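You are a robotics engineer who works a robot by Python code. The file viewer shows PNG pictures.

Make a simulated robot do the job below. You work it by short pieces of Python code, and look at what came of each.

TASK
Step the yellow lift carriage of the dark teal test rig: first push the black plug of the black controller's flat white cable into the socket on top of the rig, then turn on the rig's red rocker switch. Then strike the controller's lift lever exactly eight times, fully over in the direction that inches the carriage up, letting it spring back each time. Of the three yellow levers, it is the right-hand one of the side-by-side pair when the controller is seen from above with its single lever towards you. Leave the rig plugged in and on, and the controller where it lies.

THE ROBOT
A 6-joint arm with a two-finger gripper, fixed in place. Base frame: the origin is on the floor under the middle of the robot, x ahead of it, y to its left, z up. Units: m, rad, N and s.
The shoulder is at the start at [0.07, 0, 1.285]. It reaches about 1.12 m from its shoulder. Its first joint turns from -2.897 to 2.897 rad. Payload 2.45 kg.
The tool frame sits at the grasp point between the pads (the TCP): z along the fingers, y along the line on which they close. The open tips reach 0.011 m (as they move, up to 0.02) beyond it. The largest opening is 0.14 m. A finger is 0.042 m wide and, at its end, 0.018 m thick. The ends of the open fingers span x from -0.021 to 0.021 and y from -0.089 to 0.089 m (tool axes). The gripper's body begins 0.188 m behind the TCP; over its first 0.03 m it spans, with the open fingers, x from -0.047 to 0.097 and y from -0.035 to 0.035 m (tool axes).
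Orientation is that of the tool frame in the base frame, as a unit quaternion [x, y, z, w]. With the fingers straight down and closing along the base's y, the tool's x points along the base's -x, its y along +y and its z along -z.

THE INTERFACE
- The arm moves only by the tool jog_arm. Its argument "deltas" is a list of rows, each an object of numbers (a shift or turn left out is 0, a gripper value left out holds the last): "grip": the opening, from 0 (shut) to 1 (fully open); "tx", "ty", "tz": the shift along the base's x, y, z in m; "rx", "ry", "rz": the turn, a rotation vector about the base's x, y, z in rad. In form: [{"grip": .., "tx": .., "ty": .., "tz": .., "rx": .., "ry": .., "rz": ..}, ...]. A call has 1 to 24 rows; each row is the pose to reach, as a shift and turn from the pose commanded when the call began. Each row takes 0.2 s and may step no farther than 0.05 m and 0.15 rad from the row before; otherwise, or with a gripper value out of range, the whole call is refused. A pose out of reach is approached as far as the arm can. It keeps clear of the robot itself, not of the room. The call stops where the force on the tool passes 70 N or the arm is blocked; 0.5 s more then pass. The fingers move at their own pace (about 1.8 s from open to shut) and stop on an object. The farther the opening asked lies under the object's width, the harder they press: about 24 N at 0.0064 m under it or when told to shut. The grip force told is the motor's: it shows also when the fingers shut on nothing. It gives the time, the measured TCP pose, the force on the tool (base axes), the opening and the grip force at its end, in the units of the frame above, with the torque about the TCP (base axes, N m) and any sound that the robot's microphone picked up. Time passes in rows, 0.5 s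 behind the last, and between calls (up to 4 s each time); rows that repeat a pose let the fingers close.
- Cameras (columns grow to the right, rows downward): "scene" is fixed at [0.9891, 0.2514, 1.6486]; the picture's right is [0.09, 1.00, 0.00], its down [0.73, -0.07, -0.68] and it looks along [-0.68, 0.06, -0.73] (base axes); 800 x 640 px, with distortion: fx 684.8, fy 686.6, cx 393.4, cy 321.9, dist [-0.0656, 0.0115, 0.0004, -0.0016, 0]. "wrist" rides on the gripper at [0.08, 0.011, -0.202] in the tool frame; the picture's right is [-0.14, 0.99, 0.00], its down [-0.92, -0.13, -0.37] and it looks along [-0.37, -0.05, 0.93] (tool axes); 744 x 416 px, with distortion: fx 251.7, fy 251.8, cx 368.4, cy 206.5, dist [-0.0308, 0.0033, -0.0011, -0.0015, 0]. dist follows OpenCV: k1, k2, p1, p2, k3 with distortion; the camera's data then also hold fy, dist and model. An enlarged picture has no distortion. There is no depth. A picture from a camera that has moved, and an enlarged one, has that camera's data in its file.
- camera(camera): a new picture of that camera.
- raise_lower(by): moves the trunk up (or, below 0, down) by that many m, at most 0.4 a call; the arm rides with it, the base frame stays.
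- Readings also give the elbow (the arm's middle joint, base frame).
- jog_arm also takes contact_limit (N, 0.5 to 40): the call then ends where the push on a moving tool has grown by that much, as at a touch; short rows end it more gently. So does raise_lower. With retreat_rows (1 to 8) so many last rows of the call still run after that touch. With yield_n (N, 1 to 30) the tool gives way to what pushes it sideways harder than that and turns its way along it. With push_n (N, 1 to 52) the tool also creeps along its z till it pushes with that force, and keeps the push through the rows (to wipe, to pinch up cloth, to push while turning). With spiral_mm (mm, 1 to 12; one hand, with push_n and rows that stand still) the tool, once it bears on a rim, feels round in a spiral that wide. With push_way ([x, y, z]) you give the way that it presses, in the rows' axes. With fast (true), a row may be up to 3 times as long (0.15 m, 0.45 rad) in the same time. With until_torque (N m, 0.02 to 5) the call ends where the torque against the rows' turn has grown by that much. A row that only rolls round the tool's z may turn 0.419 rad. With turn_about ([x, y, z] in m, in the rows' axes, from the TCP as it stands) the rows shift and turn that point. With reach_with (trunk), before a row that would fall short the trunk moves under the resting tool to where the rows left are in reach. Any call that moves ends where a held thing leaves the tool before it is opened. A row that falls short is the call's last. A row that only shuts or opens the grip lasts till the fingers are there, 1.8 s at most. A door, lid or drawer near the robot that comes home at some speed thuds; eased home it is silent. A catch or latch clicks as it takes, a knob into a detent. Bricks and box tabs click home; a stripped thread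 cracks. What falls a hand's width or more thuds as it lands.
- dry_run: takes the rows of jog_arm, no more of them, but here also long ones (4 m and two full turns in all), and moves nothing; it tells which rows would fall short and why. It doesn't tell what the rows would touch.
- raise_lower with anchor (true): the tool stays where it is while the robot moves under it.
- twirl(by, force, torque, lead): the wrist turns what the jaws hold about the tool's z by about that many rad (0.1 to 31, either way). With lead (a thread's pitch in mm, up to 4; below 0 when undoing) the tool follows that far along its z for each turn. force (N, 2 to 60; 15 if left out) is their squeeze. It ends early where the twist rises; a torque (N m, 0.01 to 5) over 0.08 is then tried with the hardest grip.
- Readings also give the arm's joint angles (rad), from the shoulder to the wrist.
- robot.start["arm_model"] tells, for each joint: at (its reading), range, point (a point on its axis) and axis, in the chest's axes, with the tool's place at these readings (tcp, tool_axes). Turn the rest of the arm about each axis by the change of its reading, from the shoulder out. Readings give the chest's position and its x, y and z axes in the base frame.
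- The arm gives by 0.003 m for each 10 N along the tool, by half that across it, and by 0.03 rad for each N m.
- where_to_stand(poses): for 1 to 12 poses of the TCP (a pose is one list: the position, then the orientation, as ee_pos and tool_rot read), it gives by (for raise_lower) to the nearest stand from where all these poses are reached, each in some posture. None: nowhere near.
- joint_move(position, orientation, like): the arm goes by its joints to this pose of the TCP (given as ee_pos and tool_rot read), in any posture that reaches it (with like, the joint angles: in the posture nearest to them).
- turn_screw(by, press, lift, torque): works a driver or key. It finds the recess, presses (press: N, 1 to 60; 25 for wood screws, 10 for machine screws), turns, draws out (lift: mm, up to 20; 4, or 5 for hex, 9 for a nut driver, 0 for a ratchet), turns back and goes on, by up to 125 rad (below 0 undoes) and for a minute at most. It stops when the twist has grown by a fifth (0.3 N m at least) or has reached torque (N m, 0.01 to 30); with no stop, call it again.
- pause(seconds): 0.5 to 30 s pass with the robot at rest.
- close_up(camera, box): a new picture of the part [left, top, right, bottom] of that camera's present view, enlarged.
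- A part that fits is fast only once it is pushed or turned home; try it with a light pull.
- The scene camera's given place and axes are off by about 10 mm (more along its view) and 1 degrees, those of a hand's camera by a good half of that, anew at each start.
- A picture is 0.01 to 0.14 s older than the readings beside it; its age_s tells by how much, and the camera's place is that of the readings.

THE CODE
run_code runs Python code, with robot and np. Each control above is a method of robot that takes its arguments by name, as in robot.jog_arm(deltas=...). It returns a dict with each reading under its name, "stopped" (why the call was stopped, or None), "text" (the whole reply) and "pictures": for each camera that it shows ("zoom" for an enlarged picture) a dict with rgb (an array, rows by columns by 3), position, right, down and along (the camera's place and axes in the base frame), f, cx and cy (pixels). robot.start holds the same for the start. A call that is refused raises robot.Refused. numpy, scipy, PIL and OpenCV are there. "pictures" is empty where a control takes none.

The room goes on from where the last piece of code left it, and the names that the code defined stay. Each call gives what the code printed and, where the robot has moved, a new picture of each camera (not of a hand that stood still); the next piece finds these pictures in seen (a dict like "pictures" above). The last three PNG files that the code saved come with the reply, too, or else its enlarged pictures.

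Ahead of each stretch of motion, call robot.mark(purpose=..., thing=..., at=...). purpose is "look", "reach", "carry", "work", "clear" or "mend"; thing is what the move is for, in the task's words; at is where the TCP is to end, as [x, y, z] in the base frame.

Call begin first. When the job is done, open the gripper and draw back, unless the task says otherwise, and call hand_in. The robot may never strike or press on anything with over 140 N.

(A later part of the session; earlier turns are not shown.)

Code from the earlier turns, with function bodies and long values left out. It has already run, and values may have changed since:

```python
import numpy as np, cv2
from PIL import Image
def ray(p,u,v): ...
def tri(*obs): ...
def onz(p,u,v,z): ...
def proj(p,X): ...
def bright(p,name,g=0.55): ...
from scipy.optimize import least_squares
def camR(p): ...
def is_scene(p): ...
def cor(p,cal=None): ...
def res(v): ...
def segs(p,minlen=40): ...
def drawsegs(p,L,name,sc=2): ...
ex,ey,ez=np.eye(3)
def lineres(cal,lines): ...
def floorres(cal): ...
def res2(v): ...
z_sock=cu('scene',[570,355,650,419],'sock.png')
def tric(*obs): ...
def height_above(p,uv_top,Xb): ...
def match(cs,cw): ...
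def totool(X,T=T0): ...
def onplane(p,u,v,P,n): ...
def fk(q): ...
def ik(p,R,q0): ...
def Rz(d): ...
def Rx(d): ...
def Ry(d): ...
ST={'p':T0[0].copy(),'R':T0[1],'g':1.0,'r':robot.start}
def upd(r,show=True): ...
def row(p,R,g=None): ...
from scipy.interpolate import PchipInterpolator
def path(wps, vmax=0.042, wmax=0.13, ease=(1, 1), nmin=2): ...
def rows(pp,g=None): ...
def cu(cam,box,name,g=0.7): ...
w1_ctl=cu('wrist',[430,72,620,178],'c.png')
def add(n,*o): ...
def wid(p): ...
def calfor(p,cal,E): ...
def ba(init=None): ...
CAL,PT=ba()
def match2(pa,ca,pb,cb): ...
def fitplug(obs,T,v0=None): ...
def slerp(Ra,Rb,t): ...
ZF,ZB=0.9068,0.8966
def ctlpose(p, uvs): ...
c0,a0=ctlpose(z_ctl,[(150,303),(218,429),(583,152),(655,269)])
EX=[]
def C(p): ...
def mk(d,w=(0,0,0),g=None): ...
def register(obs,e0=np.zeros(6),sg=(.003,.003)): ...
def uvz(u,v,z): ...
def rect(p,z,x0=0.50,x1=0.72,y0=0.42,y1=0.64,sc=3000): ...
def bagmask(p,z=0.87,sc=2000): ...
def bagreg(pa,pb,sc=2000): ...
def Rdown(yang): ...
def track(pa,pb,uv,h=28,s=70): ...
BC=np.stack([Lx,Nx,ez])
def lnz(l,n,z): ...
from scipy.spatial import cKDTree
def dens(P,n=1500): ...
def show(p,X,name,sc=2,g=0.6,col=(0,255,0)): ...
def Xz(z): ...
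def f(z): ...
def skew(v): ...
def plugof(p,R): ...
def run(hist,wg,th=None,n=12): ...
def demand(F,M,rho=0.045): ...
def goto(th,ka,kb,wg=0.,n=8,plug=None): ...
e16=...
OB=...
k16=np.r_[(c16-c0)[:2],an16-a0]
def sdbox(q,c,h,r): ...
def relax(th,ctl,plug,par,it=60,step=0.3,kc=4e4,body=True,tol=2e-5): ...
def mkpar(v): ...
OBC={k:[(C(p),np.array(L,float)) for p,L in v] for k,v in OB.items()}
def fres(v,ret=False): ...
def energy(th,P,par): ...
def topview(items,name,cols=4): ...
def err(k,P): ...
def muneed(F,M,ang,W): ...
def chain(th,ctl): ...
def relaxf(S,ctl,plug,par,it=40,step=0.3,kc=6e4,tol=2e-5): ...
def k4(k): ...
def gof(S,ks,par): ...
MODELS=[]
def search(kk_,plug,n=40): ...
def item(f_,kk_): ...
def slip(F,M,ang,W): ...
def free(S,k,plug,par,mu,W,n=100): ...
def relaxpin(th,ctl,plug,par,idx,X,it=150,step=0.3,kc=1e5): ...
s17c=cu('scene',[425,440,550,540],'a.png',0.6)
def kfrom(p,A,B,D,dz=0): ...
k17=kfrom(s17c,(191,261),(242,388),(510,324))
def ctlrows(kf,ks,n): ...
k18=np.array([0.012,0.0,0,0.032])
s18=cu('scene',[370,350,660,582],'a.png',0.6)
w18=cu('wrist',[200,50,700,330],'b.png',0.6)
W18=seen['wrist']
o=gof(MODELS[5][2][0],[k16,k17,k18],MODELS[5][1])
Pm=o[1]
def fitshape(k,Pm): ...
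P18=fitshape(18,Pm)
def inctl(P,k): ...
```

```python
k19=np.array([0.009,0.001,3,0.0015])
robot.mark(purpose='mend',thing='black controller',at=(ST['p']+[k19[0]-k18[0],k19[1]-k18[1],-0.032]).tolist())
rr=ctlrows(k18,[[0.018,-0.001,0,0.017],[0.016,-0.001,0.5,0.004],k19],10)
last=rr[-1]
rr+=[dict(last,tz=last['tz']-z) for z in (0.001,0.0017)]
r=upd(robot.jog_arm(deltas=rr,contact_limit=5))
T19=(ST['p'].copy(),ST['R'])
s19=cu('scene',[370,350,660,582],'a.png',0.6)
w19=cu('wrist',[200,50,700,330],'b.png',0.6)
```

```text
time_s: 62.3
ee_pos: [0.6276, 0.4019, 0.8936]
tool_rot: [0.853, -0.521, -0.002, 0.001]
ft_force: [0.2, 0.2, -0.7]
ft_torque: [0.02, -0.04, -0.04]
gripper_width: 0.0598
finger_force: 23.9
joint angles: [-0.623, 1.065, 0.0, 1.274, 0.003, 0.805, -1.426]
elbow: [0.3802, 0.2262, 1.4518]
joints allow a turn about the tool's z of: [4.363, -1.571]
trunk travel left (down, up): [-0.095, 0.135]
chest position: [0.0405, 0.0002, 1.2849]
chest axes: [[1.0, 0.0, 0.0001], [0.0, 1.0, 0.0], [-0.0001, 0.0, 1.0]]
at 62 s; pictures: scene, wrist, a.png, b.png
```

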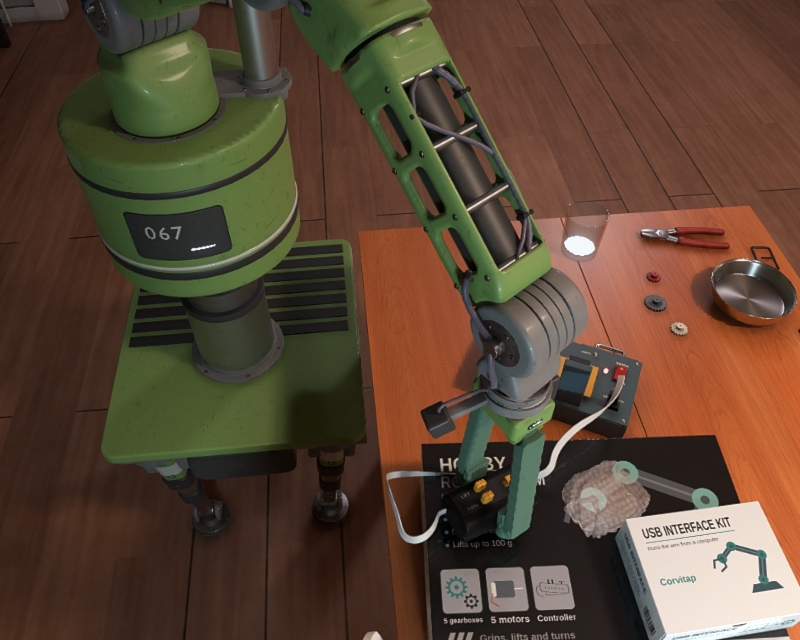

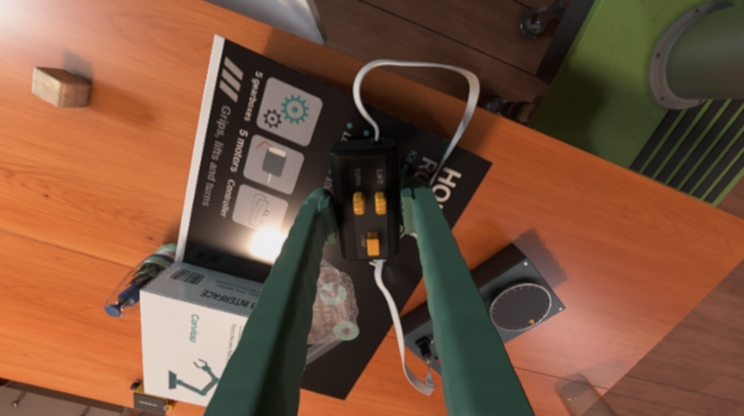

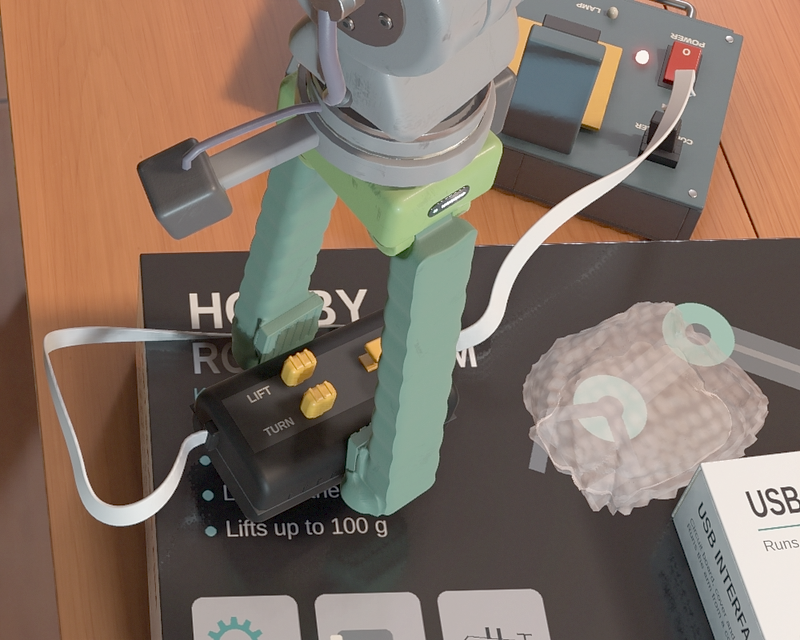

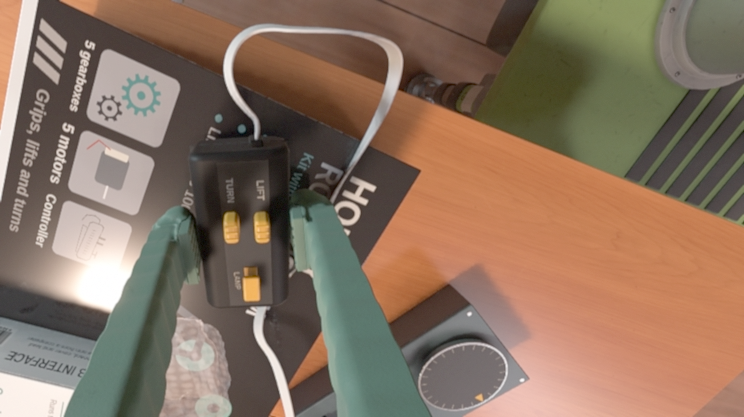

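```python
BOXC=[425,450,550,550]
s19c=cu('scene',BOXC,'a.png',0.6)
r=upd(robot.jog_arm(deltas=[mk([0,0,-0.0004],g=0.52)]),False)
s20c=cu('scene',BOXC,'b.png',0.6)
r=upd(robot.pause(seconds=2))
s21c=cu('scene',BOXC,'c.png',0.6)
for uv in [(245,275),(290,350)]:
    for pb in (s20c,s21c):
        q,sc=track(s19c,pb,uv);print(BC@(onz(C(pb),*q,0.9065)-onz(C(s19c),*uv,0.9065))*1e3,sc)
```

```text
time_s: 65.3
ee_pos: [0.6276, 0.4018, 0.8931]
tool_rot: [0.853, -0.521, -0.002, 0.001]
ft_force: [0.9, -0.7, -0.4]
mean force: [0.06, -0.02, 0.0]
ft_torque: [0.0, -0.05, 0.01]
gripper_width: 0.0723
finger_force: 0.0
joint angles: [-0.623, 1.066, 0.0, 1.274, 0.005, 0.803, -1.426]
elbow: [0.3811, 0.2253, 1.452]
trunk travel left (down, up): [-0.095, 0.135]
chest position: [0.0406, 0.0002, 1.2849]
chest axes: [[1.0, 0.0, 0.0], [0.0, 1.0, 0.0], [0.0, 0.0, 1.0]]
[0.4194 0.4092 0.    ] 0.97567207
[0.4195 0.4094 0.    ] 0.9757218
[0.248  0.5064 0.    ] 0.9549269
[0.2483 0.5068 0.    ] 0.9551933
at 65 s; pictures: scene, wrist, a.png, b.png, c.png
```

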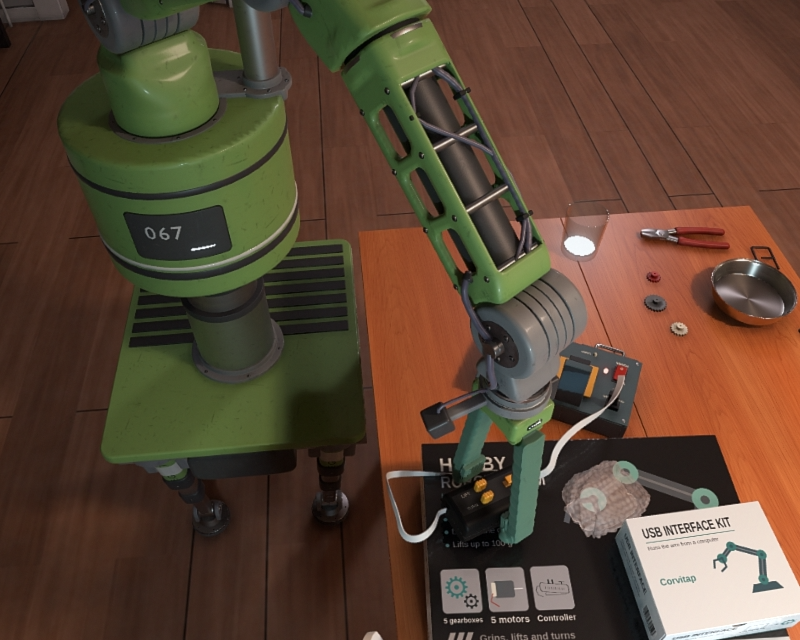

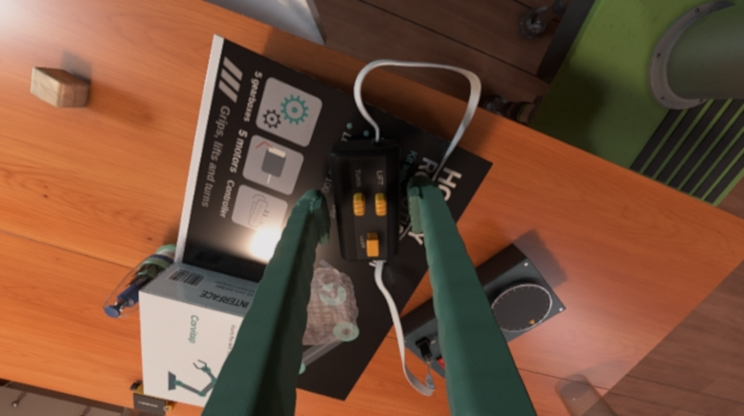

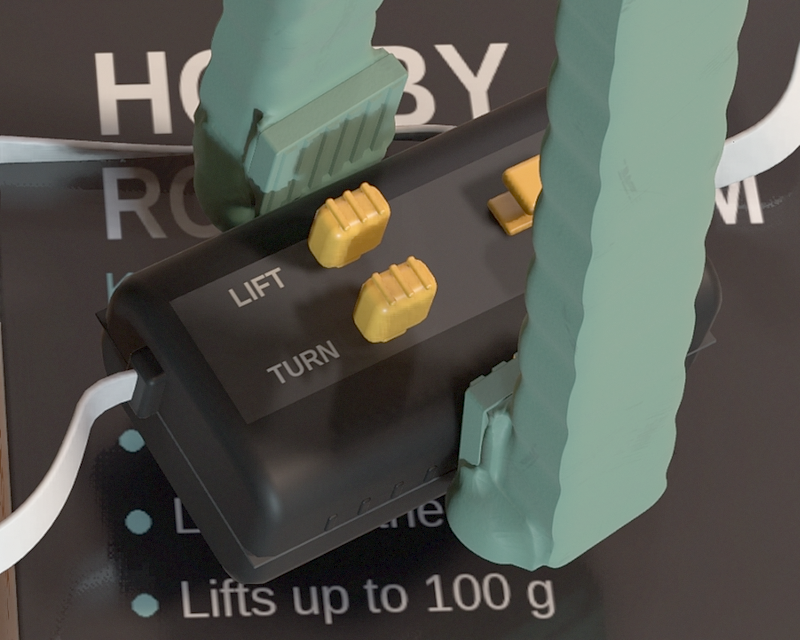

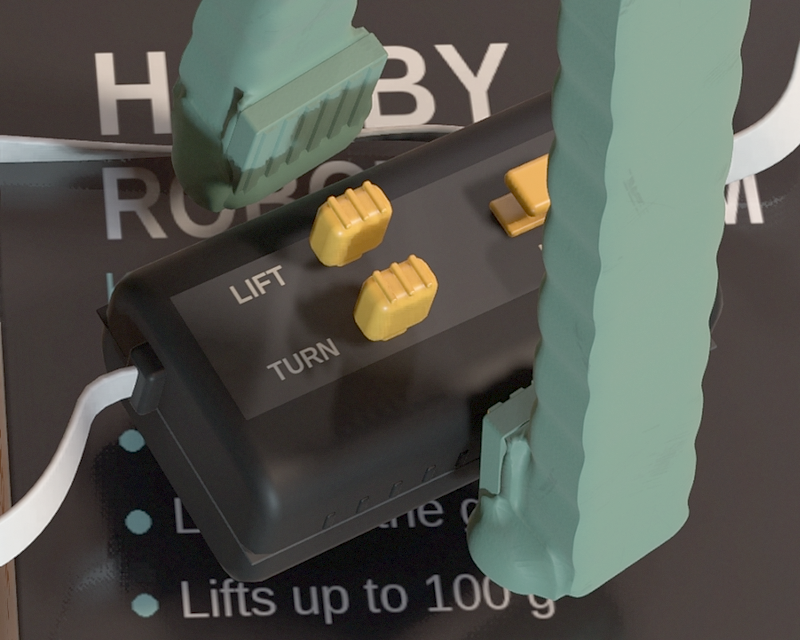

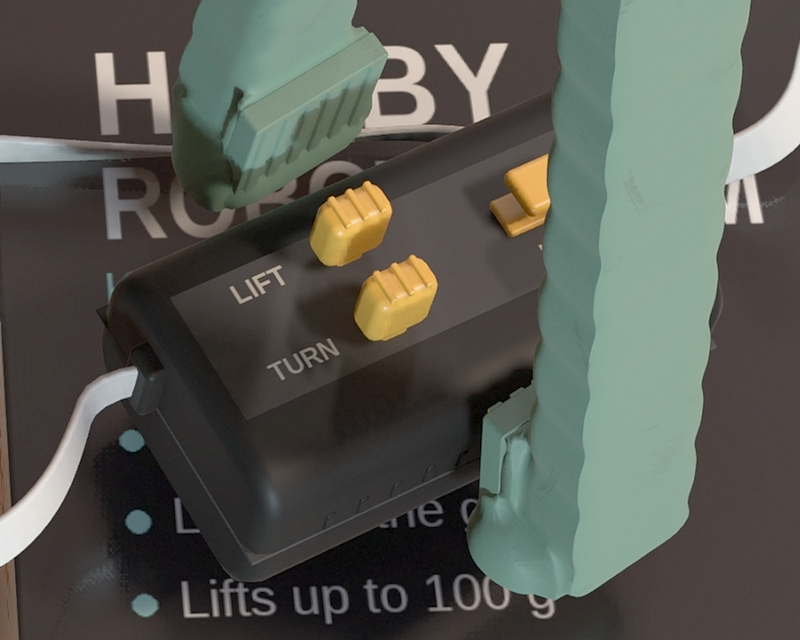

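```python
T21=(ST['p'].copy(),ST['R']);W21=seen['wrist']
k21=kfrom(s21c,(171,297),(247,419),(535,277));print(k21)
sL=cu('scene',[462,468,507,504],'a.png',0.7)
wL=cu('wrist',[300,165,440,243],'b.png',0.6)
Image.fromarray(cv2.resize(w1_ctl['rgb'][30:150,150:380],None,fx=4,fy=4,interpolation=cv2.INTER_CUBIC)).save('c.png')
```

```text
[0.0072 0.0011 5.749  0.    ]
at 65 s; pictures: a.png, b.png, c.png
```

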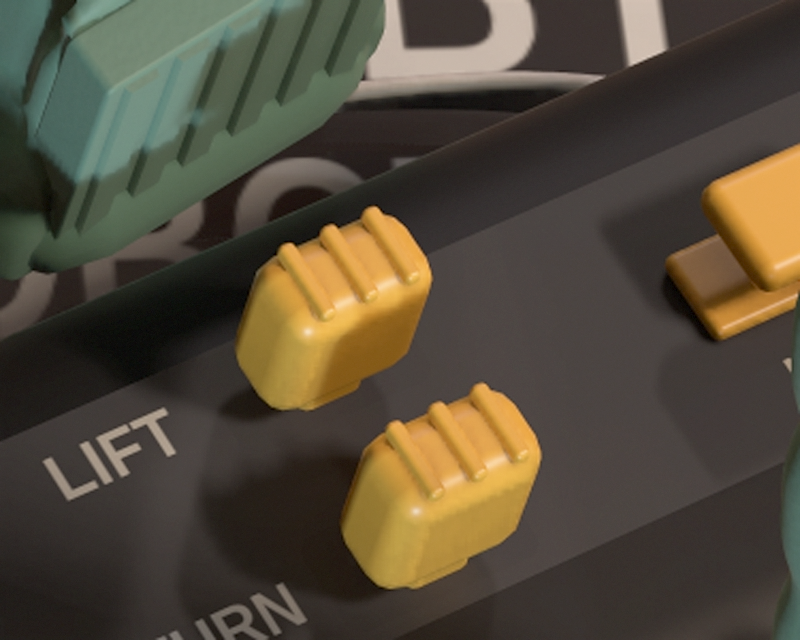

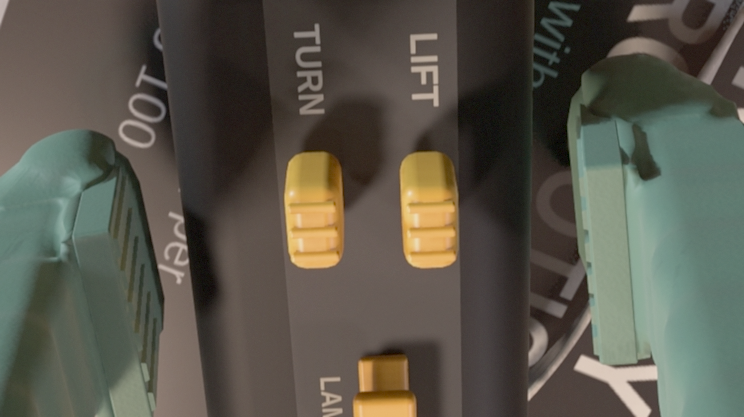

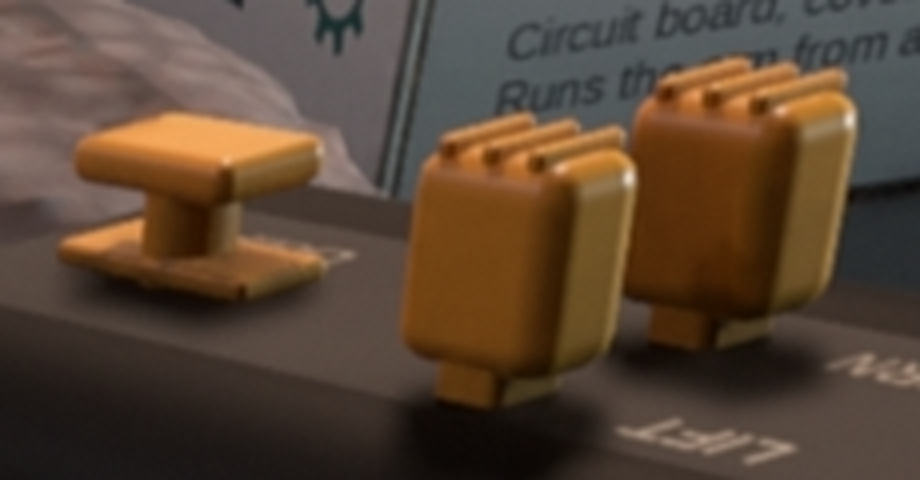

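```python
aL=a0+k21[2];Lx=np.array([np.cos(np.radians(aL)),np.sin(np.radians(aL)),0]);Nx=np.array([-Lx[1],Lx[0],0]);BC=np.stack([Lx,Nx,ez]);cC=np.r_[c0[:2]+k21[:2],0]
pairs=[((287,250),(451,206)),((326,314),(409,207)),((330,232),(453,232)),((369,295),(410,233)),((372,214),(453,256)),((411,277),(411,257)),
((396,428),(335,207)),((436,492),(291,208)),((481,390),(337,257)),((520,455),(294,258)),((667,263),(405,356)),((719,328),(360,356))]
for a,b in pairs:
    X,e=tric((sL,*a),(wL,*b));print((BC@(X-cC)*1e3).round(1),(totool(X,T21)*1e3).round(1),round(e[0],4))
X,e=tric((sL,110,92),(wL,584,166));print('pad',(totool(X,T21)*1e3).round(1),e)
X,e=tric((s21c,386,52),(wL,602,363));print('pad',(totool(X,T21)*1e3).round(1),e)
for uv in [(584,166),(602,363),(109,233)]:
    print('pad by wrist',(totool(onplane(wL,*uv,T21[0]+T21[1].apply([0,0,-0.0272]),ez),T21)*1e3).round(1))
for uv in [(402,200),(457,200),(431,268)]:print('edge',(BC@(onz(C(wL),*uv,0.9175)-cC)*1e3).round(1))
print(np.degrees(np.arctan2(*(-T21[1].apply([1,0,0]))[[1,0]])),aL)
```

```text
[-13.6  10.2 921.8] [ 15.4  17.4 -28.7] 0.0016
[-13.7   4.4 921.2] [ 15.9  11.5 -28.1] 0.0016
[ -9.4  10.3 921.1] [ 11.3  17.1 -27.9] 0.0016
[ -9.8   4.2 921.1] [ 12.   11.1 -28. ] 0.0017
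[ -5.7  10.  921.1] [  7.6  16.7 -27.9] 0.0016
[ -6.    4.1 920.9] [  8.2  10.7 -27.7] 0.0017
[-14.1  -6.  920.2] [ 16.9   1.2 -27.1] 0.0016
[-14.5 -12.2 920.6] [ 17.8  -4.9 -27.6] 0.0016
[ -6.5  -6.5 920.3] [  9.4   0.2 -27.2] 0.0017
[ -7.  -12.6 920.5] [ 10.3  -5.8 -27.4] 0.0018
[ 18.8   2.  903.8] [-16.4   7.  -10.6] 0.0015
[ 18.5  -5.1 904.2] [-15.6  -0.1 -11.1] 0.001
pad [ 18.2  36.5 -27.3] [0.0015479040511448886, 0.0015479040511452167]
pad [-10.6  35.6 -32.1] [0.001243174028925253, 0.0012431740289254331]
pad by wrist [ 16.5  36.5 -27.1]
pad by wrist [-14.7  36.7 -27. ]
pad by wrist [ 15.8 -31.4 -27.4]
edge [-11.7   3.5 917.5]
edge [-11.1  11.4 917.5]
edge [ -0.8   7.1 917.5]
117.1677846725061 113.38393195113666
at 65 s; pictures: none, as the robot has not moved
```

```python
def wt(uv):return totool(onplane(wL,*uv,T21[0]+T21[1].apply([0,0,-0.0272]),ez),T21)
bias=np.array([(wt((584,166))[0]+wt((602,363))[0])/2,(wt((584,166))[1]+wt((109,233))[1])/2,0])
lev_t=wt((431.5,232.5))-bias;print(bias,lev_t)
LEV=T21[0]+T21[1].apply(lev_t)
RL=Rdown(aL+90);sph_t=np.array([0.0125,-0.0455,0.006])
hov=LEV+Lx*0.0205+Nx*0.0005+[0,0,0.0035]-RL.apply(sph_t);print(hov,BC@(hov-ST['p']))
robot.mark(purpose='reach',thing='lift lever',at=hov.tolist())
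p0=ST['p'].copy();R0=ST['R']
pp=path([(p0+[0,0,0.046],R0),(p0+(hov-p0)*[.3,.3,0]+[0,0,0.058],slerp(R0,RL,.4)),(np.r_[hov[:2]+Lx[:2]*0.002,p0[2]+0.052],RL),(hov,RL)],vmax=0.014)
print(np.array([BC@(p+R.apply(sph_t)-LEV)*1e3 for p,R in pp]).round(0))
r=upd(robot.jog_arm(deltas=rows(pp)))
T22=(ST['p'].copy(),ST['R'])
BOXL=[450,450,525,510];BOXR=[545,340,635,412]
s22=cu('scene',BOXL,'a.png',0.7);w22=cu('wrist',[262,150,386,220],'b.png',0.6);c22=cu('scene',BOXR,'c.png',0.7)
```

```text
[0.0009 0.0025 0.    ] [ 0.0086  0.0116 -0.0272]
[0.566  0.4009 0.9298] [0.0236 0.0569 0.0367]
[[ -0. -57. -30.]
 [ -0. -57. -21.]
 [ -0. -57.  -8.]
 [ -0. -57.   5.]
 [  1. -55.  17.]
 [  4. -44.  24.]
 [  9. -32.  25.]
 [ 14. -20.  24.]
 [ 19.  -8.  22.]
 [ 22.   1.  16.]
 [ 21.   1.   7.]
 [ 21.   1.   4.]]
time_s: 68.1
ee_pos: [0.5641, 0.4008, 0.928]
tool_rot: [0.835, -0.55, 0.004, -0.001]
ft_force: [0.8, 0.2, -0.2]
ft_torque: [-0.03, 0.04, 0.03]
gripper_width: 0.0723
finger_force: 0.0
joint angles: [-0.682, 0.906, 0.0, 1.513, -0.009, 0.719, -1.29]
elbow: [0.3426, 0.2204, 1.5113]
joints allow a turn about the tool's z of: [4.189, -1.571]
trunk travel left (down, up): [-0.095, 0.135]
chest position: [0.0406, 0.0004, 1.2849]
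chest axes: [[1.0, 0.0, 0.0], [0.0, 1.0, -0.0002], [0.0, 0.0002, 1.0]]
at 68 s; pictures: scene, wrist, a.png, b.png, c.png
```

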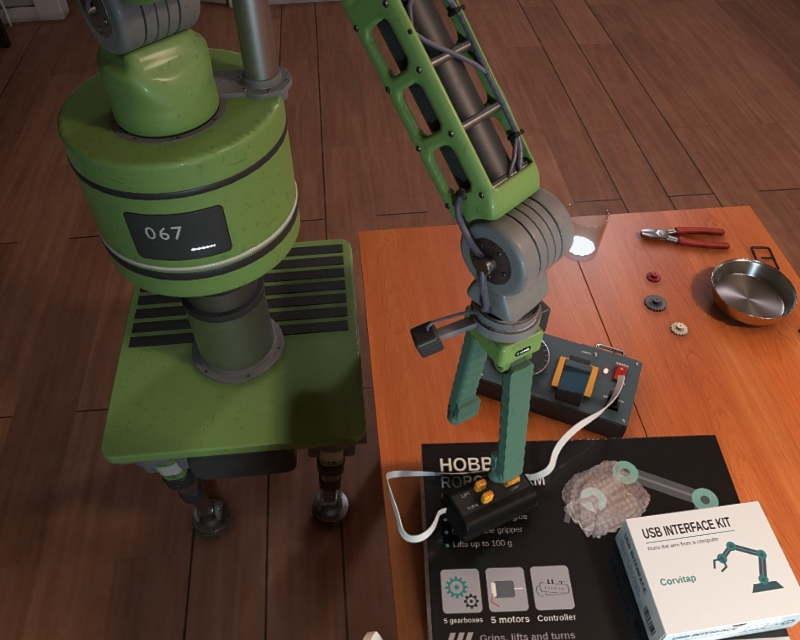

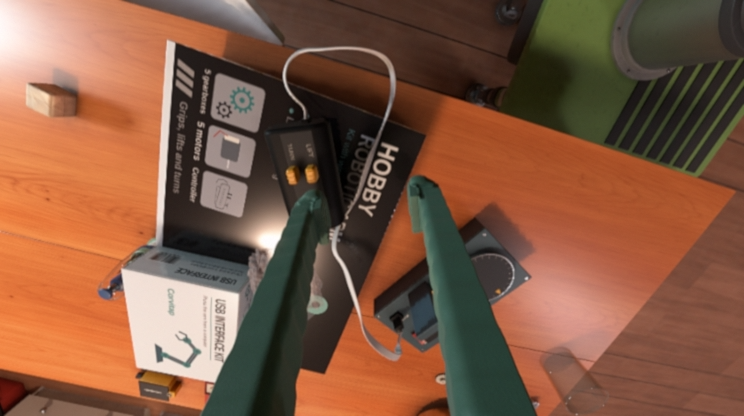

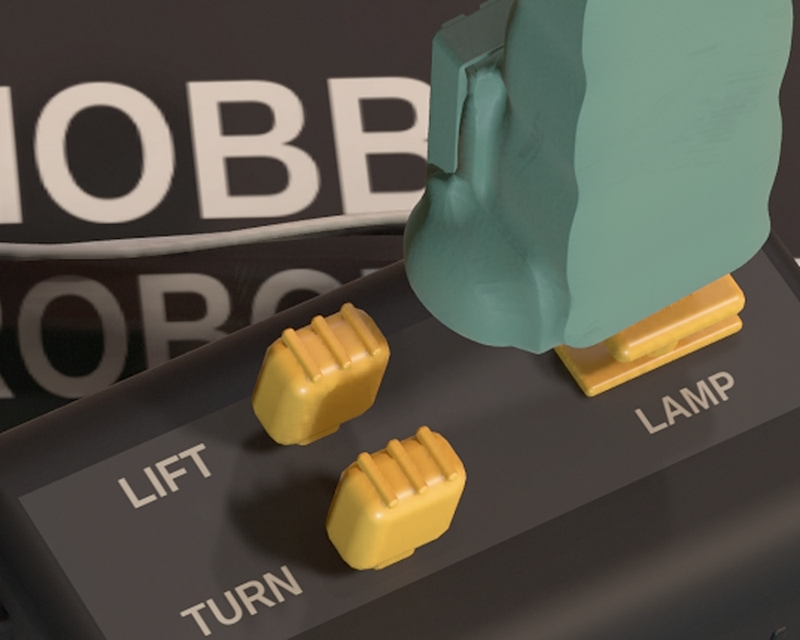

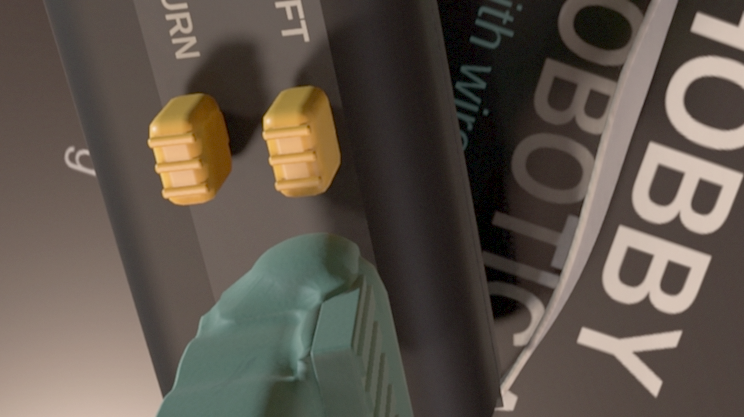

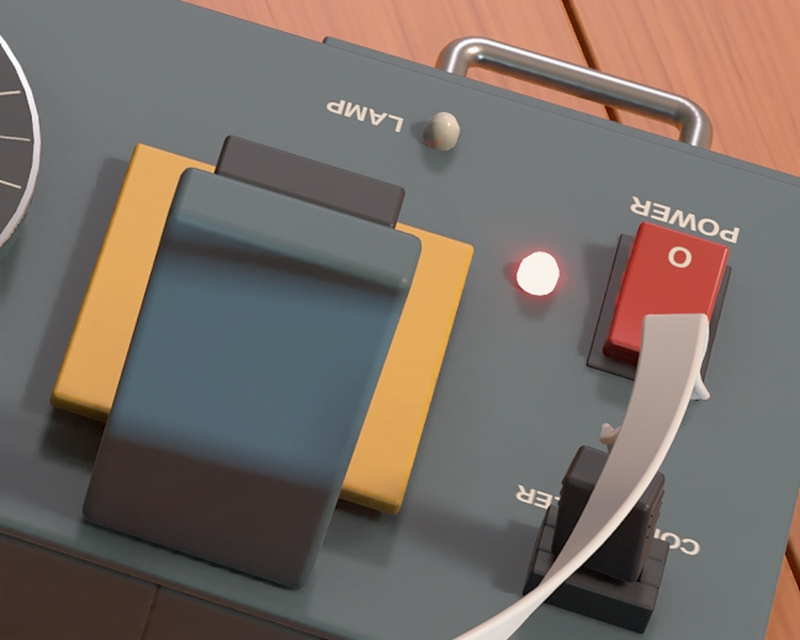

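```python
pairs=[((288,333),(305,128)),((316,376),(267,135)),((319,321),(311,156)),((347,363),(274,161)),((348,308),(316,180)),((376,351),(279,186)),((363,457),(190,139)),((392,501),(152,144)),((424,431),(202,189)),((453,475),(166,194))]
RB=[onz(C(s22),*a,z) for (a,b),z in zip(pairs,[.9203,.9203,.9199,.9199,.9195,.9195,.9203,.9203,.9195,.9195])]
e22=register([(w22,b,X) for (a,b),X in zip(pairs,RB)],e16,(.004,.002));EX.append((w22['position'],e22))
LEVs=np.mean(RB[:6],0)
X,e=tric((s22,462,68),(w22,313,348));print('pad back corner',BC@(X-LEVs)*1e3,e)
X,e=tric((s22,435,38),(w22,351,346));print('pad face corner',BC@(X-LEVs)*1e3,e)
def f(v):
    r=[]
    for p,L in [(s22,[(412,220),(405,255),(415,295),(440,322),(470,338)]),(w22,[(258,262),(280,243),(315,233),(345,238)])]:
        for uv in L:
            o,d=ray(C(p),*uv);r.append(np.linalg.norm(np.cross(LEVs+BC.T@v-o,d))-0.0095)
    return np.array(r)*1e3
s=least_squares(f,[.02,0,.003]);print('sphere',s.x*1e3,s.fun.round(1))
X,e=tric((s22,545,352),(w22,200,320));print('outer corner',BC@(X-LEVs)*1e3,e)
print('turn',BC@(np.mean(RB[6:],0)-LEVs)*1e3)
CAR0=onz(C(z_sock),283,129,0.803);print(height_above(c22,(474,247),CAR0))
```

```text
E [-0.0004 -0.0023 -0.0009 -0.0004  0.0004  0.0027] [ 1.   1.4 -0.7 -0.5  0.2  0.3 -1.5 -0.1  0.7  1.  -1.3 -0.4  1.3 -0.7 -0.3 -1.1  1.6  0.4 -1.  -0.2 -0.   0.1 -0.3 -0.  -0.1  0.4]
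pad back corner [17.6056  6.7269 34.7977] [0.00038446303954385493, 0.0003844630395439056]
pad face corner [17.7927 11.5582 34.2812] [5.975259096679586e-06, 5.975259096611428e-06]
sphere [20.6748 -0.6018  2.3521] [-0.1 -0.   0.1 -0.1 -0.   0.2 -0.1 -0.1  0.3]
outer corner [ 18.2958 -16.0061   8.6634] [0.0015653093996178858, 0.0015653093996181582]
turn [ -1.1884 -16.7768  -0.    ]
[0.3846 0.6248 0.8028]
at 68 s; pictures: none, as the robot has not moved
```

```python
robot.mark(purpose='work',thing='lift lever',at=(ST['p']+lnz(-18.5,1.5,1.2)).tolist())
rr=[mk(lnz(l,1.5,1.2)) for l in [-3,-11,-18.5,-18.5,-10,-2]]
r=upd(robot.jog_arm(deltas=rr))
def after(ref=s22):
    s_=cu('scene',BOXL,'a.png',0.7);c_=cu('scene',BOXR,'c.png',0.7)
    for uv,z in [((165,475),.906),((242,598),.906),((685,403),.899),((333,345),.92),((408,467),.92)]:
        q,sc=track(ref,s_,uv,h=34,s=80);print((BC@(onz(C(s_),*q,z)-onz(C(ref),*uv,z))*1e3).round(2),round(float(sc),2))
    im=c_['rgb'].astype(int);m=(im[...,0]>150)&(im[...,1]>90)&(im[...,1]<190)&(im[...,2]<95)&(im[...,1]>0.58*im[...,0])
    m=cv2.morphologyEx(m.astype(np.uint8),cv2.MORPH_OPEN,np.ones((3,3)))
    n,lab,st,ce=cv2.connectedComponentsWithStats(m);k=[i for i in range(1,n) if st[i,4]>3000];i=max(k,key=lambda i:ce[i,0])
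    yy,xx=np.nonzero(lab==i);j=np.argmax(xx-0.6*yy);print('carriage corner',xx[j],yy[j],'height mm',round((height_above(c_,(xx[j],yy[j]),CAR0)[2]-0.803)*1e3,1))
    return s_,c_
s23,c23=after()
```

```text
time_s: 69.7
ee_pos: [0.5657, 0.399, 0.9305]
tool_rot: [0.835, -0.55, 0.004, -0.001]
ft_force: [-0.4, 0.2, 0.2]
ft_torque: [0.0, 0.03, 0.0]
gripper_width: 0.0723
finger_force: 0.0
joint angles: [-0.681, 0.899, 0.0, 1.52, -0.009, 0.717, -1.29]
elbow: [0.342, 0.2186, 1.5164]
joints allow a turn about the tool's z of: [4.189, -1.571]
trunk travel left (down, up): [-0.095, 0.135]
chest position: [0.0406, 0.0001, 1.2849]
chest axes: [[1.0, 0.0, 0.0], [0.0, 1.0, 0.0001], [0.0, -0.0001, 1.0]]
[-3.69 -0.1   0.  ] 0.97
[-0.51 -0.55  0.  ] 0.54
[-4.13 -1.44  0.  ] 0.98
[-3.35 -0.59 -0.  ] 0.97
[-4.09 -0.5   0.  ] 0.99
carriage corner 472 247 height mm -0.4
at 70 s; pictures: scene, wrist, a.png, c.png
```

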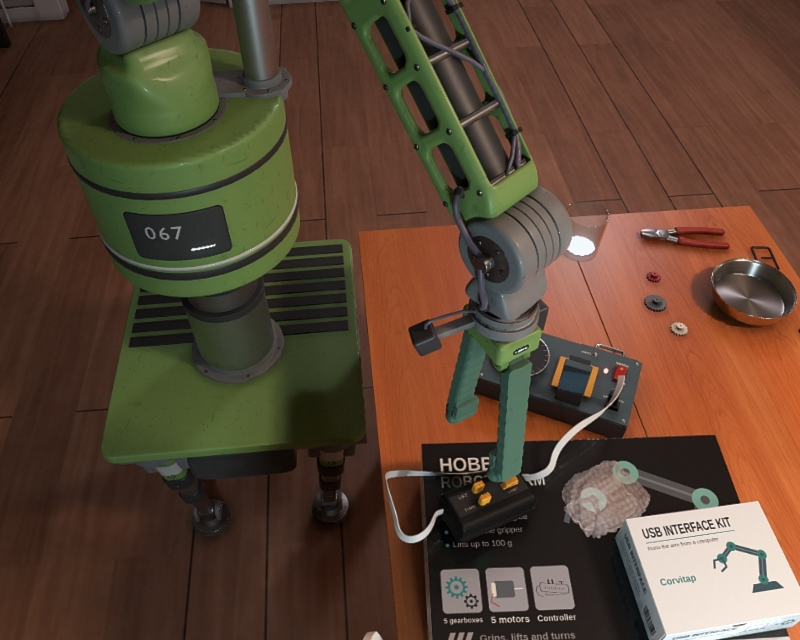

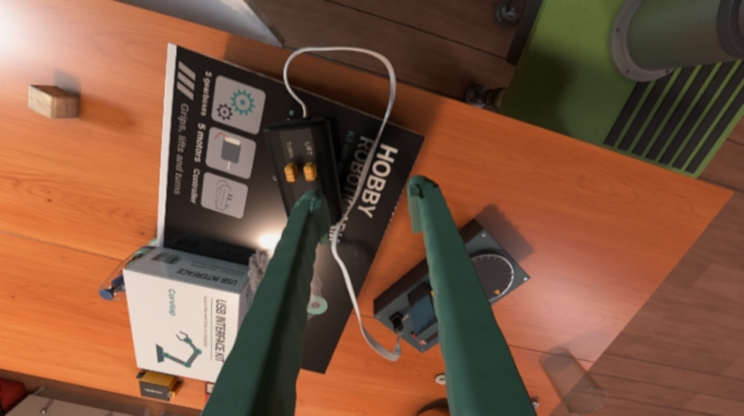

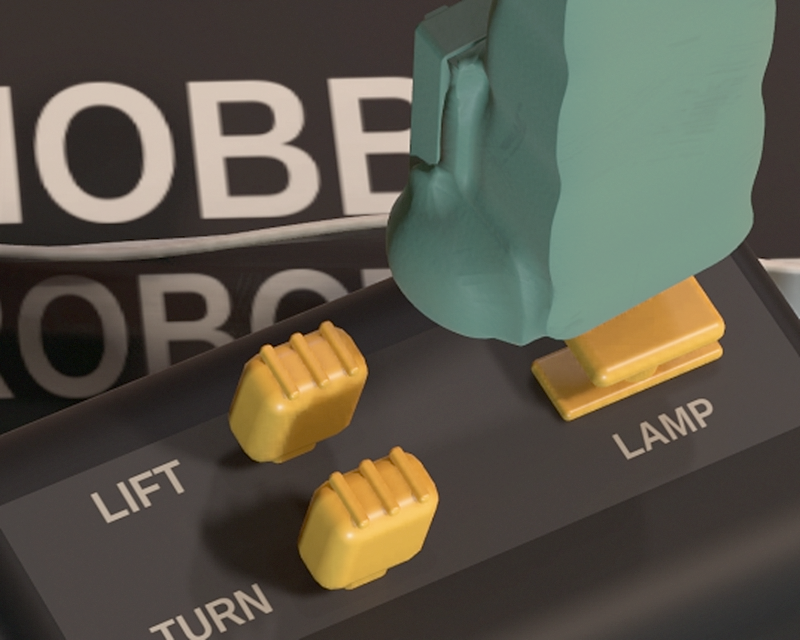

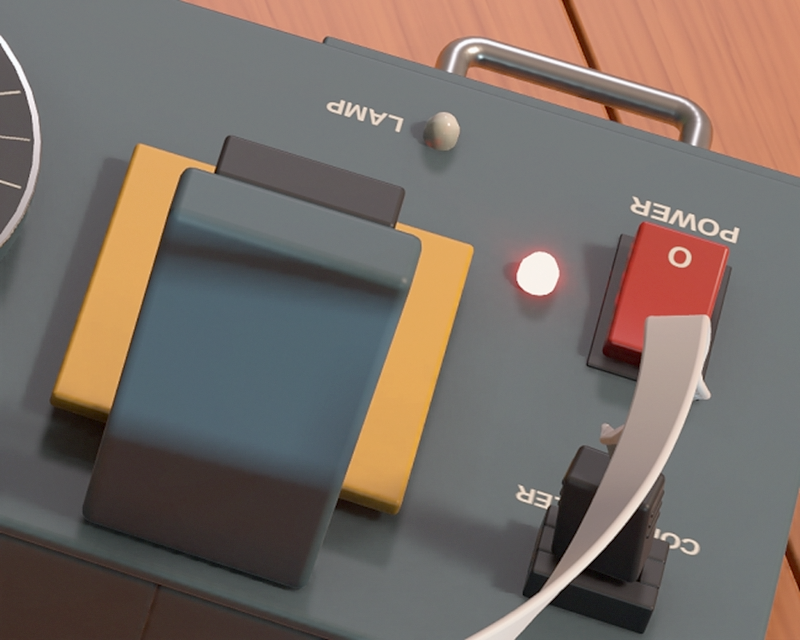

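```python
p0=ST['p'].copy();R0=ST['R']
robot.mark(purpose='reach',thing='lift lever',at=(p0+lnz(-68,0,0)).tolist())
pp=path([(p0+lnz(-2,0,11),R0),(p0+lnz(-15,0,16),R0),(p0+lnz(-55,0,16),R0),(p0+lnz(-67,0,11),R0),(p0+lnz(-68,0,0.3),R0)],vmax=0.014)
r=upd(robot.jog_arm(deltas=rows(pp)))
T24=(ST['p'].copy(),ST['R'])
s24=cu('scene',[430,445,530,525],'a.png',0.7);w24=cu('wrist',[262,185,404,265],'b.png',0.6)
```

```text
time_s: 71.9
ee_pos: [0.5928, 0.3367, 0.9315]
tool_rot: [0.835, -0.55, 0.004, -0.001]
ft_force: [0.3, -0.3, -0.3]
ft_torque: [0.02, 0.01, 0.01]
gripper_width: 0.0723
finger_force: 0.1
joint angles: [-0.574, 0.873, 0.0, 1.58, -0.007, 0.686, -1.398]
elbow: [0.36, 0.1848, 1.519]
joints allow a turn about the tool's z of: [4.363, -1.571]
trunk travel left (down, up): [-0.095, 0.135]
chest position: [0.0406, 0.0002, 1.2849]
chest axes: [[1.0, 0.0, 0.0], [0.0, 1.0, 0.0], [0.0, 0.0, 1.0]]
at 72 s; pictures: scene, wrist, a.png, b.png
```

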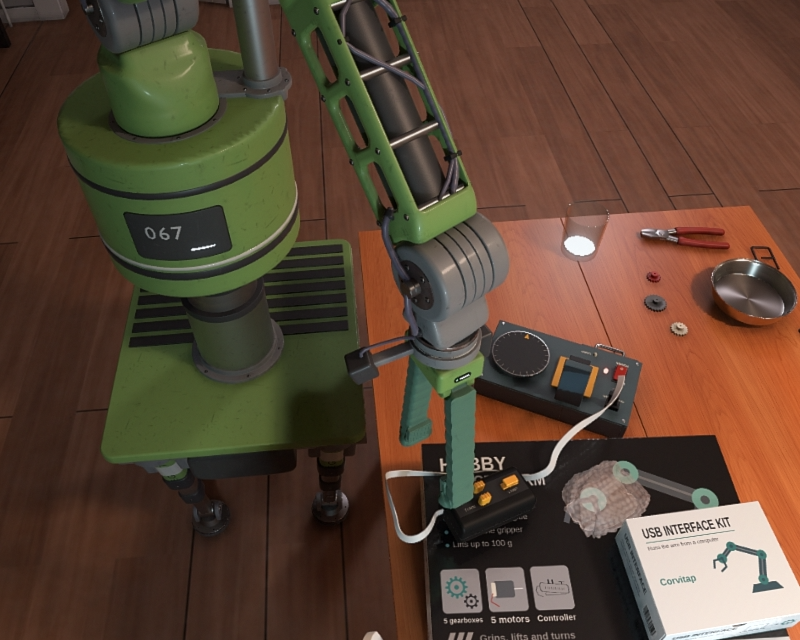

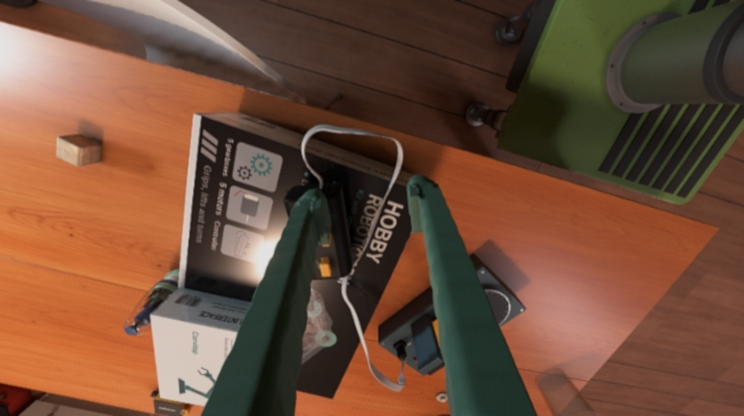

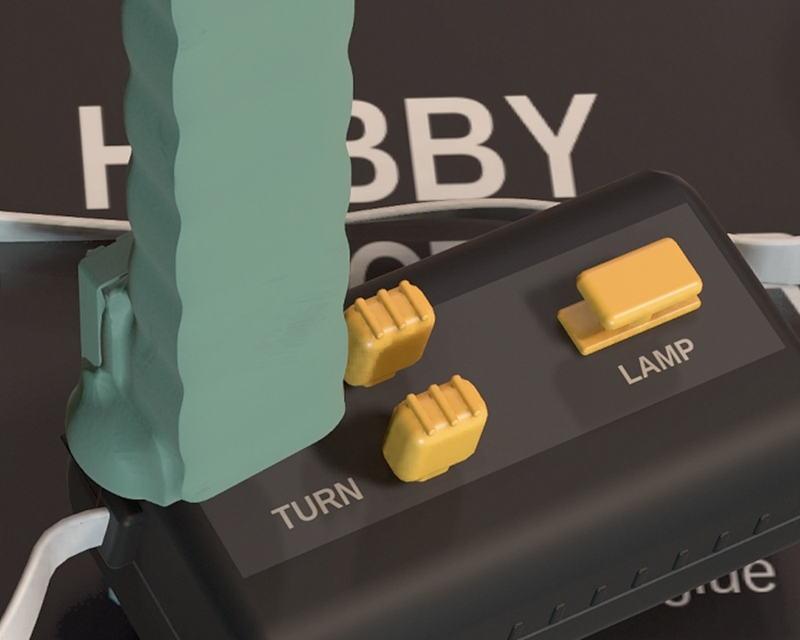

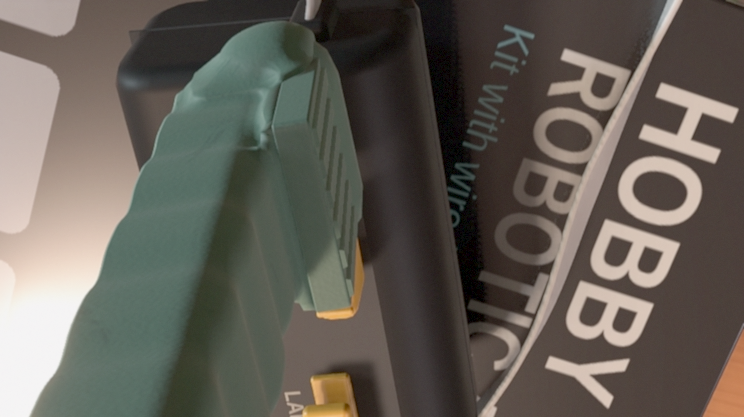

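```python
W24=seen['wrist']
LEV2=np.mean([onz(C(s24),*a,z) for a,z in zip([(361,301),(381,333),(383,293),(403,324),(404,284),(425,315)],[.9203,.9203,.9199,.9199,.9195,.9195])],0);print(BC@(LEV2-LEVs)*1e3)
e24=register([(w24,(312,378),onz(C(s24),584,347,0.9020)),(w24,(347,374),onz(C(s24),558,312,0.9020)),(w24,(413,8),onz(C(s24),62,436,0.885)),(w24,(600,309),onz(C(s24),577,195,0.85)),(w24,(563,49),onz(C(s22),-200,260,0.85))][:4],e22,(.002,.001));EX.append((w24['position'],e24))
X,e=tric((s24,100,287),(w24,275,125));print('pad back corner',BC@(X-LEV2)*1e3,e)
X,e=tric((s24,80,264),(w24,309,122));print('pad face corner',BC@(X-LEV2)*1e3,e)
def f(v):
    r=[]
    for p,L in [(s24,[(70,400),(66,428),(74,457),(92,477),(115,490)]),(w24,[(226,47),(246,30),(276,21),(302,25)])]:
        for uv in L:
            o,d=ray(C(p),*uv);r.append(np.linalg.norm(np.cross(LEV2+BC.T@v-o,d))-0.0095)
    return np.array(r)*1e3
s=least_squares(f,[-.045,0,.003]);print('sphere',s.x*1e3,s.fun.round(1))
```

```text
[-3.1132 -0.5941  0.    ]
E [-0.0011 -0.0019  0.0013 -0.0072 -0.0051  0.0101] [  9.6  -7.1   7.3  -7.4   9.5 -13.1 -32.6  34.4  -0.3   0.2   1.1  -6.9  -5.4   7.4]
pad back corner [-48.3957   7.3414  39.6717] [0.0007135977463629197, 0.0007135977463630205]
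pad face corner [-48.3682  12.15    39.146 ] [0.0011283723999987974, 0.0011283723999988022]
sphere [-45.4259   0.4244   6.9947] [ 0.5  0.8  1.   0.8  0.8 -0.2 -1.1 -1.4 -1.1]
at 72 s; pictures: none, as the robot has not moved
```

```python
EX.pop()
e24=register([(w24,(312,378),onz(C(s24),584,347,0.9020)),(w24,(347,374),onz(C(s24),558,312,0.9020)),(w24,(413,8),onz(C(s24),62,436,0.885)),(w24,(674,298),onz(C(s24),521,97,0.85)),(w24,(655,351),onz(C(s24),589,94,0.85)),(w24,(665,84),onz(C(s24),78,107,0.85))],e22,(.002,.001));EX.append((w24['position'],e24))
X,e=tric((s24,100,287),(w24,275,125));print('pad back corner',BC@(X-LEV2)*1e3,e)
X,e=tric((s24,80,264),(w24,309,122));print('pad face corner',BC@(X-LEV2)*1e3,e)
s=least_squares(f,[-.045,0,.003]);print('sphere',s.x*1e3,s.fun.round(1))
```

```text
E [ 0.0025 -0.0019 -0.0151 -0.0085 -0.0052  0.0234] [ 10.5 -17.2   6.7 -17.6   1.9  -7.2 -38.9  30.9 -34.6  17.6  46.4   2.5   1.4   0.2  -7.1  -8.2  -5.5  20.7]
pad back corner [-48.5639   7.2568  39.8065] [0.0005945175776547987, 0.0005945175776546787]
pad face corner [-48.2886  12.3296  38.7056] [0.001069183833758929, 0.0010691838337589497]
sphere [-46.2417   0.1872   7.3167] [ 0.1  0.2  0.3  0.1  0.2  0.2 -0.5 -0.5  0. ]
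at 72 s; pictures: none, as the robot has not moved
```

```python
EX.pop()
PP=np.array([onz(C(s24),584,347,0.9020),onz(C(s24),558,312,0.9020),onz(C(s24),62,436,0.885),onz(C(s24),521,97,0.85),onz(C(s24),589,94,0.85),onz(C(s24),78,107,0.85),PT['box corner'],LEV2])
print(PP,proj(C(w24),PP),w24['position'],W24['position'],w24['f'],w24['cx'],w24['cy'])
for a,b in [((521,97),(674,298)),((589,94),(655,351)),((78,107),(665,84))]:print(tric((s24,*a),(w24,*b)))
show(w24,PP,'a.png',2,0.6);
```

```text
[[0.6227 0.4122 0.902 ]
 [0.6165 0.4095 0.902 ]
 [0.6207 0.3328 0.885 ]
 [0.5499 0.4225 0.85  ]
 [0.5505 0.434  0.85  ]
 [0.544  0.3479 0.85  ]
 [0.5189 0.3268 0.8499]
 [0.6226 0.3812 0.9199]] [[310.624  366.1621]
 [342.6023 362.0343]
 [415.1819  -9.7912]
 [623.2893 354.2347]
 [608.2668 391.1926]
 [737.63    93.1989]
 [870.798   37.1818]
 [326.9184 280.5747]] [0.6122 0.2569 1.1332] [0.6122 0.2569 1.1332] 1304.3 556.5 111.6
(array([0.5295, 0.4288, 0.8079]), [0.0037721661019071715, 0.0037721661019069156])
(array([0.5329, 0.4407, 0.8157]), [0.001777905573013177, 0.0017779055730129413])
(array([0.5658, 0.3411, 0.8852]), [0.0027216680784446787, 0.002721668078444681])
at 72 s; pictures: a.png
```

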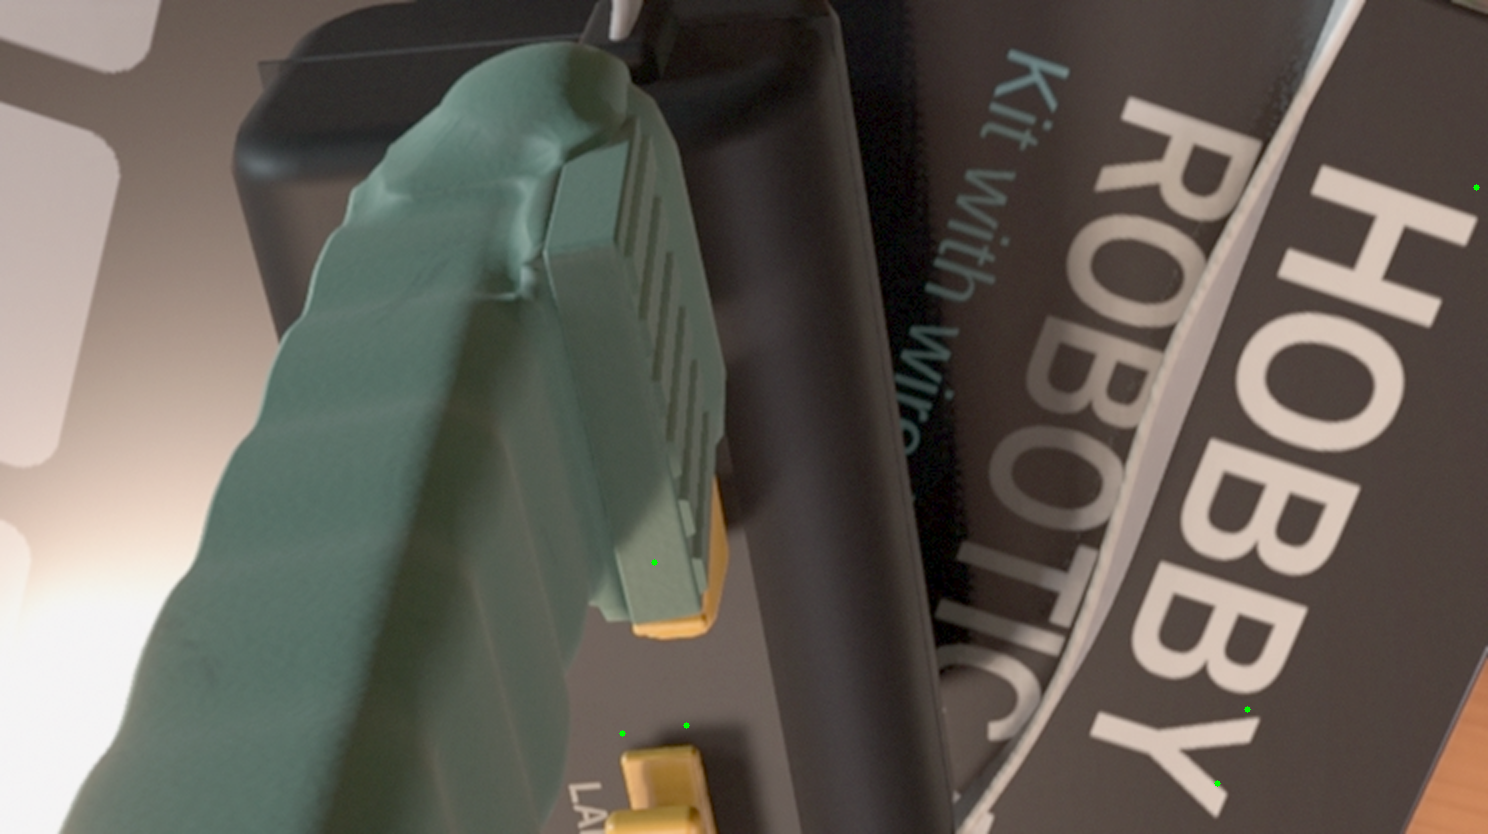

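```python
e24=register([(w24,uv,X) for uv,X in zip([(312,378),(347,374),(415,6),(626,365),(612,402),(738,108)],PP)],e22,(.002,.001));EX.append((w24['position'],e24))
X,e=tric((s24,100,287),(w24,275,125));print('pad back corner',BC@(X-LEV2)*1e3,e)
X,e=tric((s24,80,264),(w24,309,122));print('pad face corner',BC@(X-LEV2)*1e3,e)
s=least_squares(f,[-.045,0,.003]);print('sphere',s.x*1e3,s.fun.round(1))
```

```text
E [-0.0002 -0.0029 -0.0013 -0.     -0.0002  0.0026] [ 1.4  1.3 -1.   1.1  1.5 -0.1 -0.9 -0.2 -1.6 -0.4  0.  -2.   0.1 -0.3 -0.2  0.4 -0.6 -0.2]
pad back corner [-48.5148   8.2927  37.0622] [0.0002014323420936172, 0.00020143234209340398]
pad face corner [-48.4433  13.1853  36.3549] [0.00020092590849035325, 0.00020092590849033777]
sphere [-45.8254   1.126    4.8909] [-0.  -0.1 -0.  -0.1  0.   0.2 -0.1 -0.1  0.3]
at 72 s; pictures: none, as the robot has not moved
```

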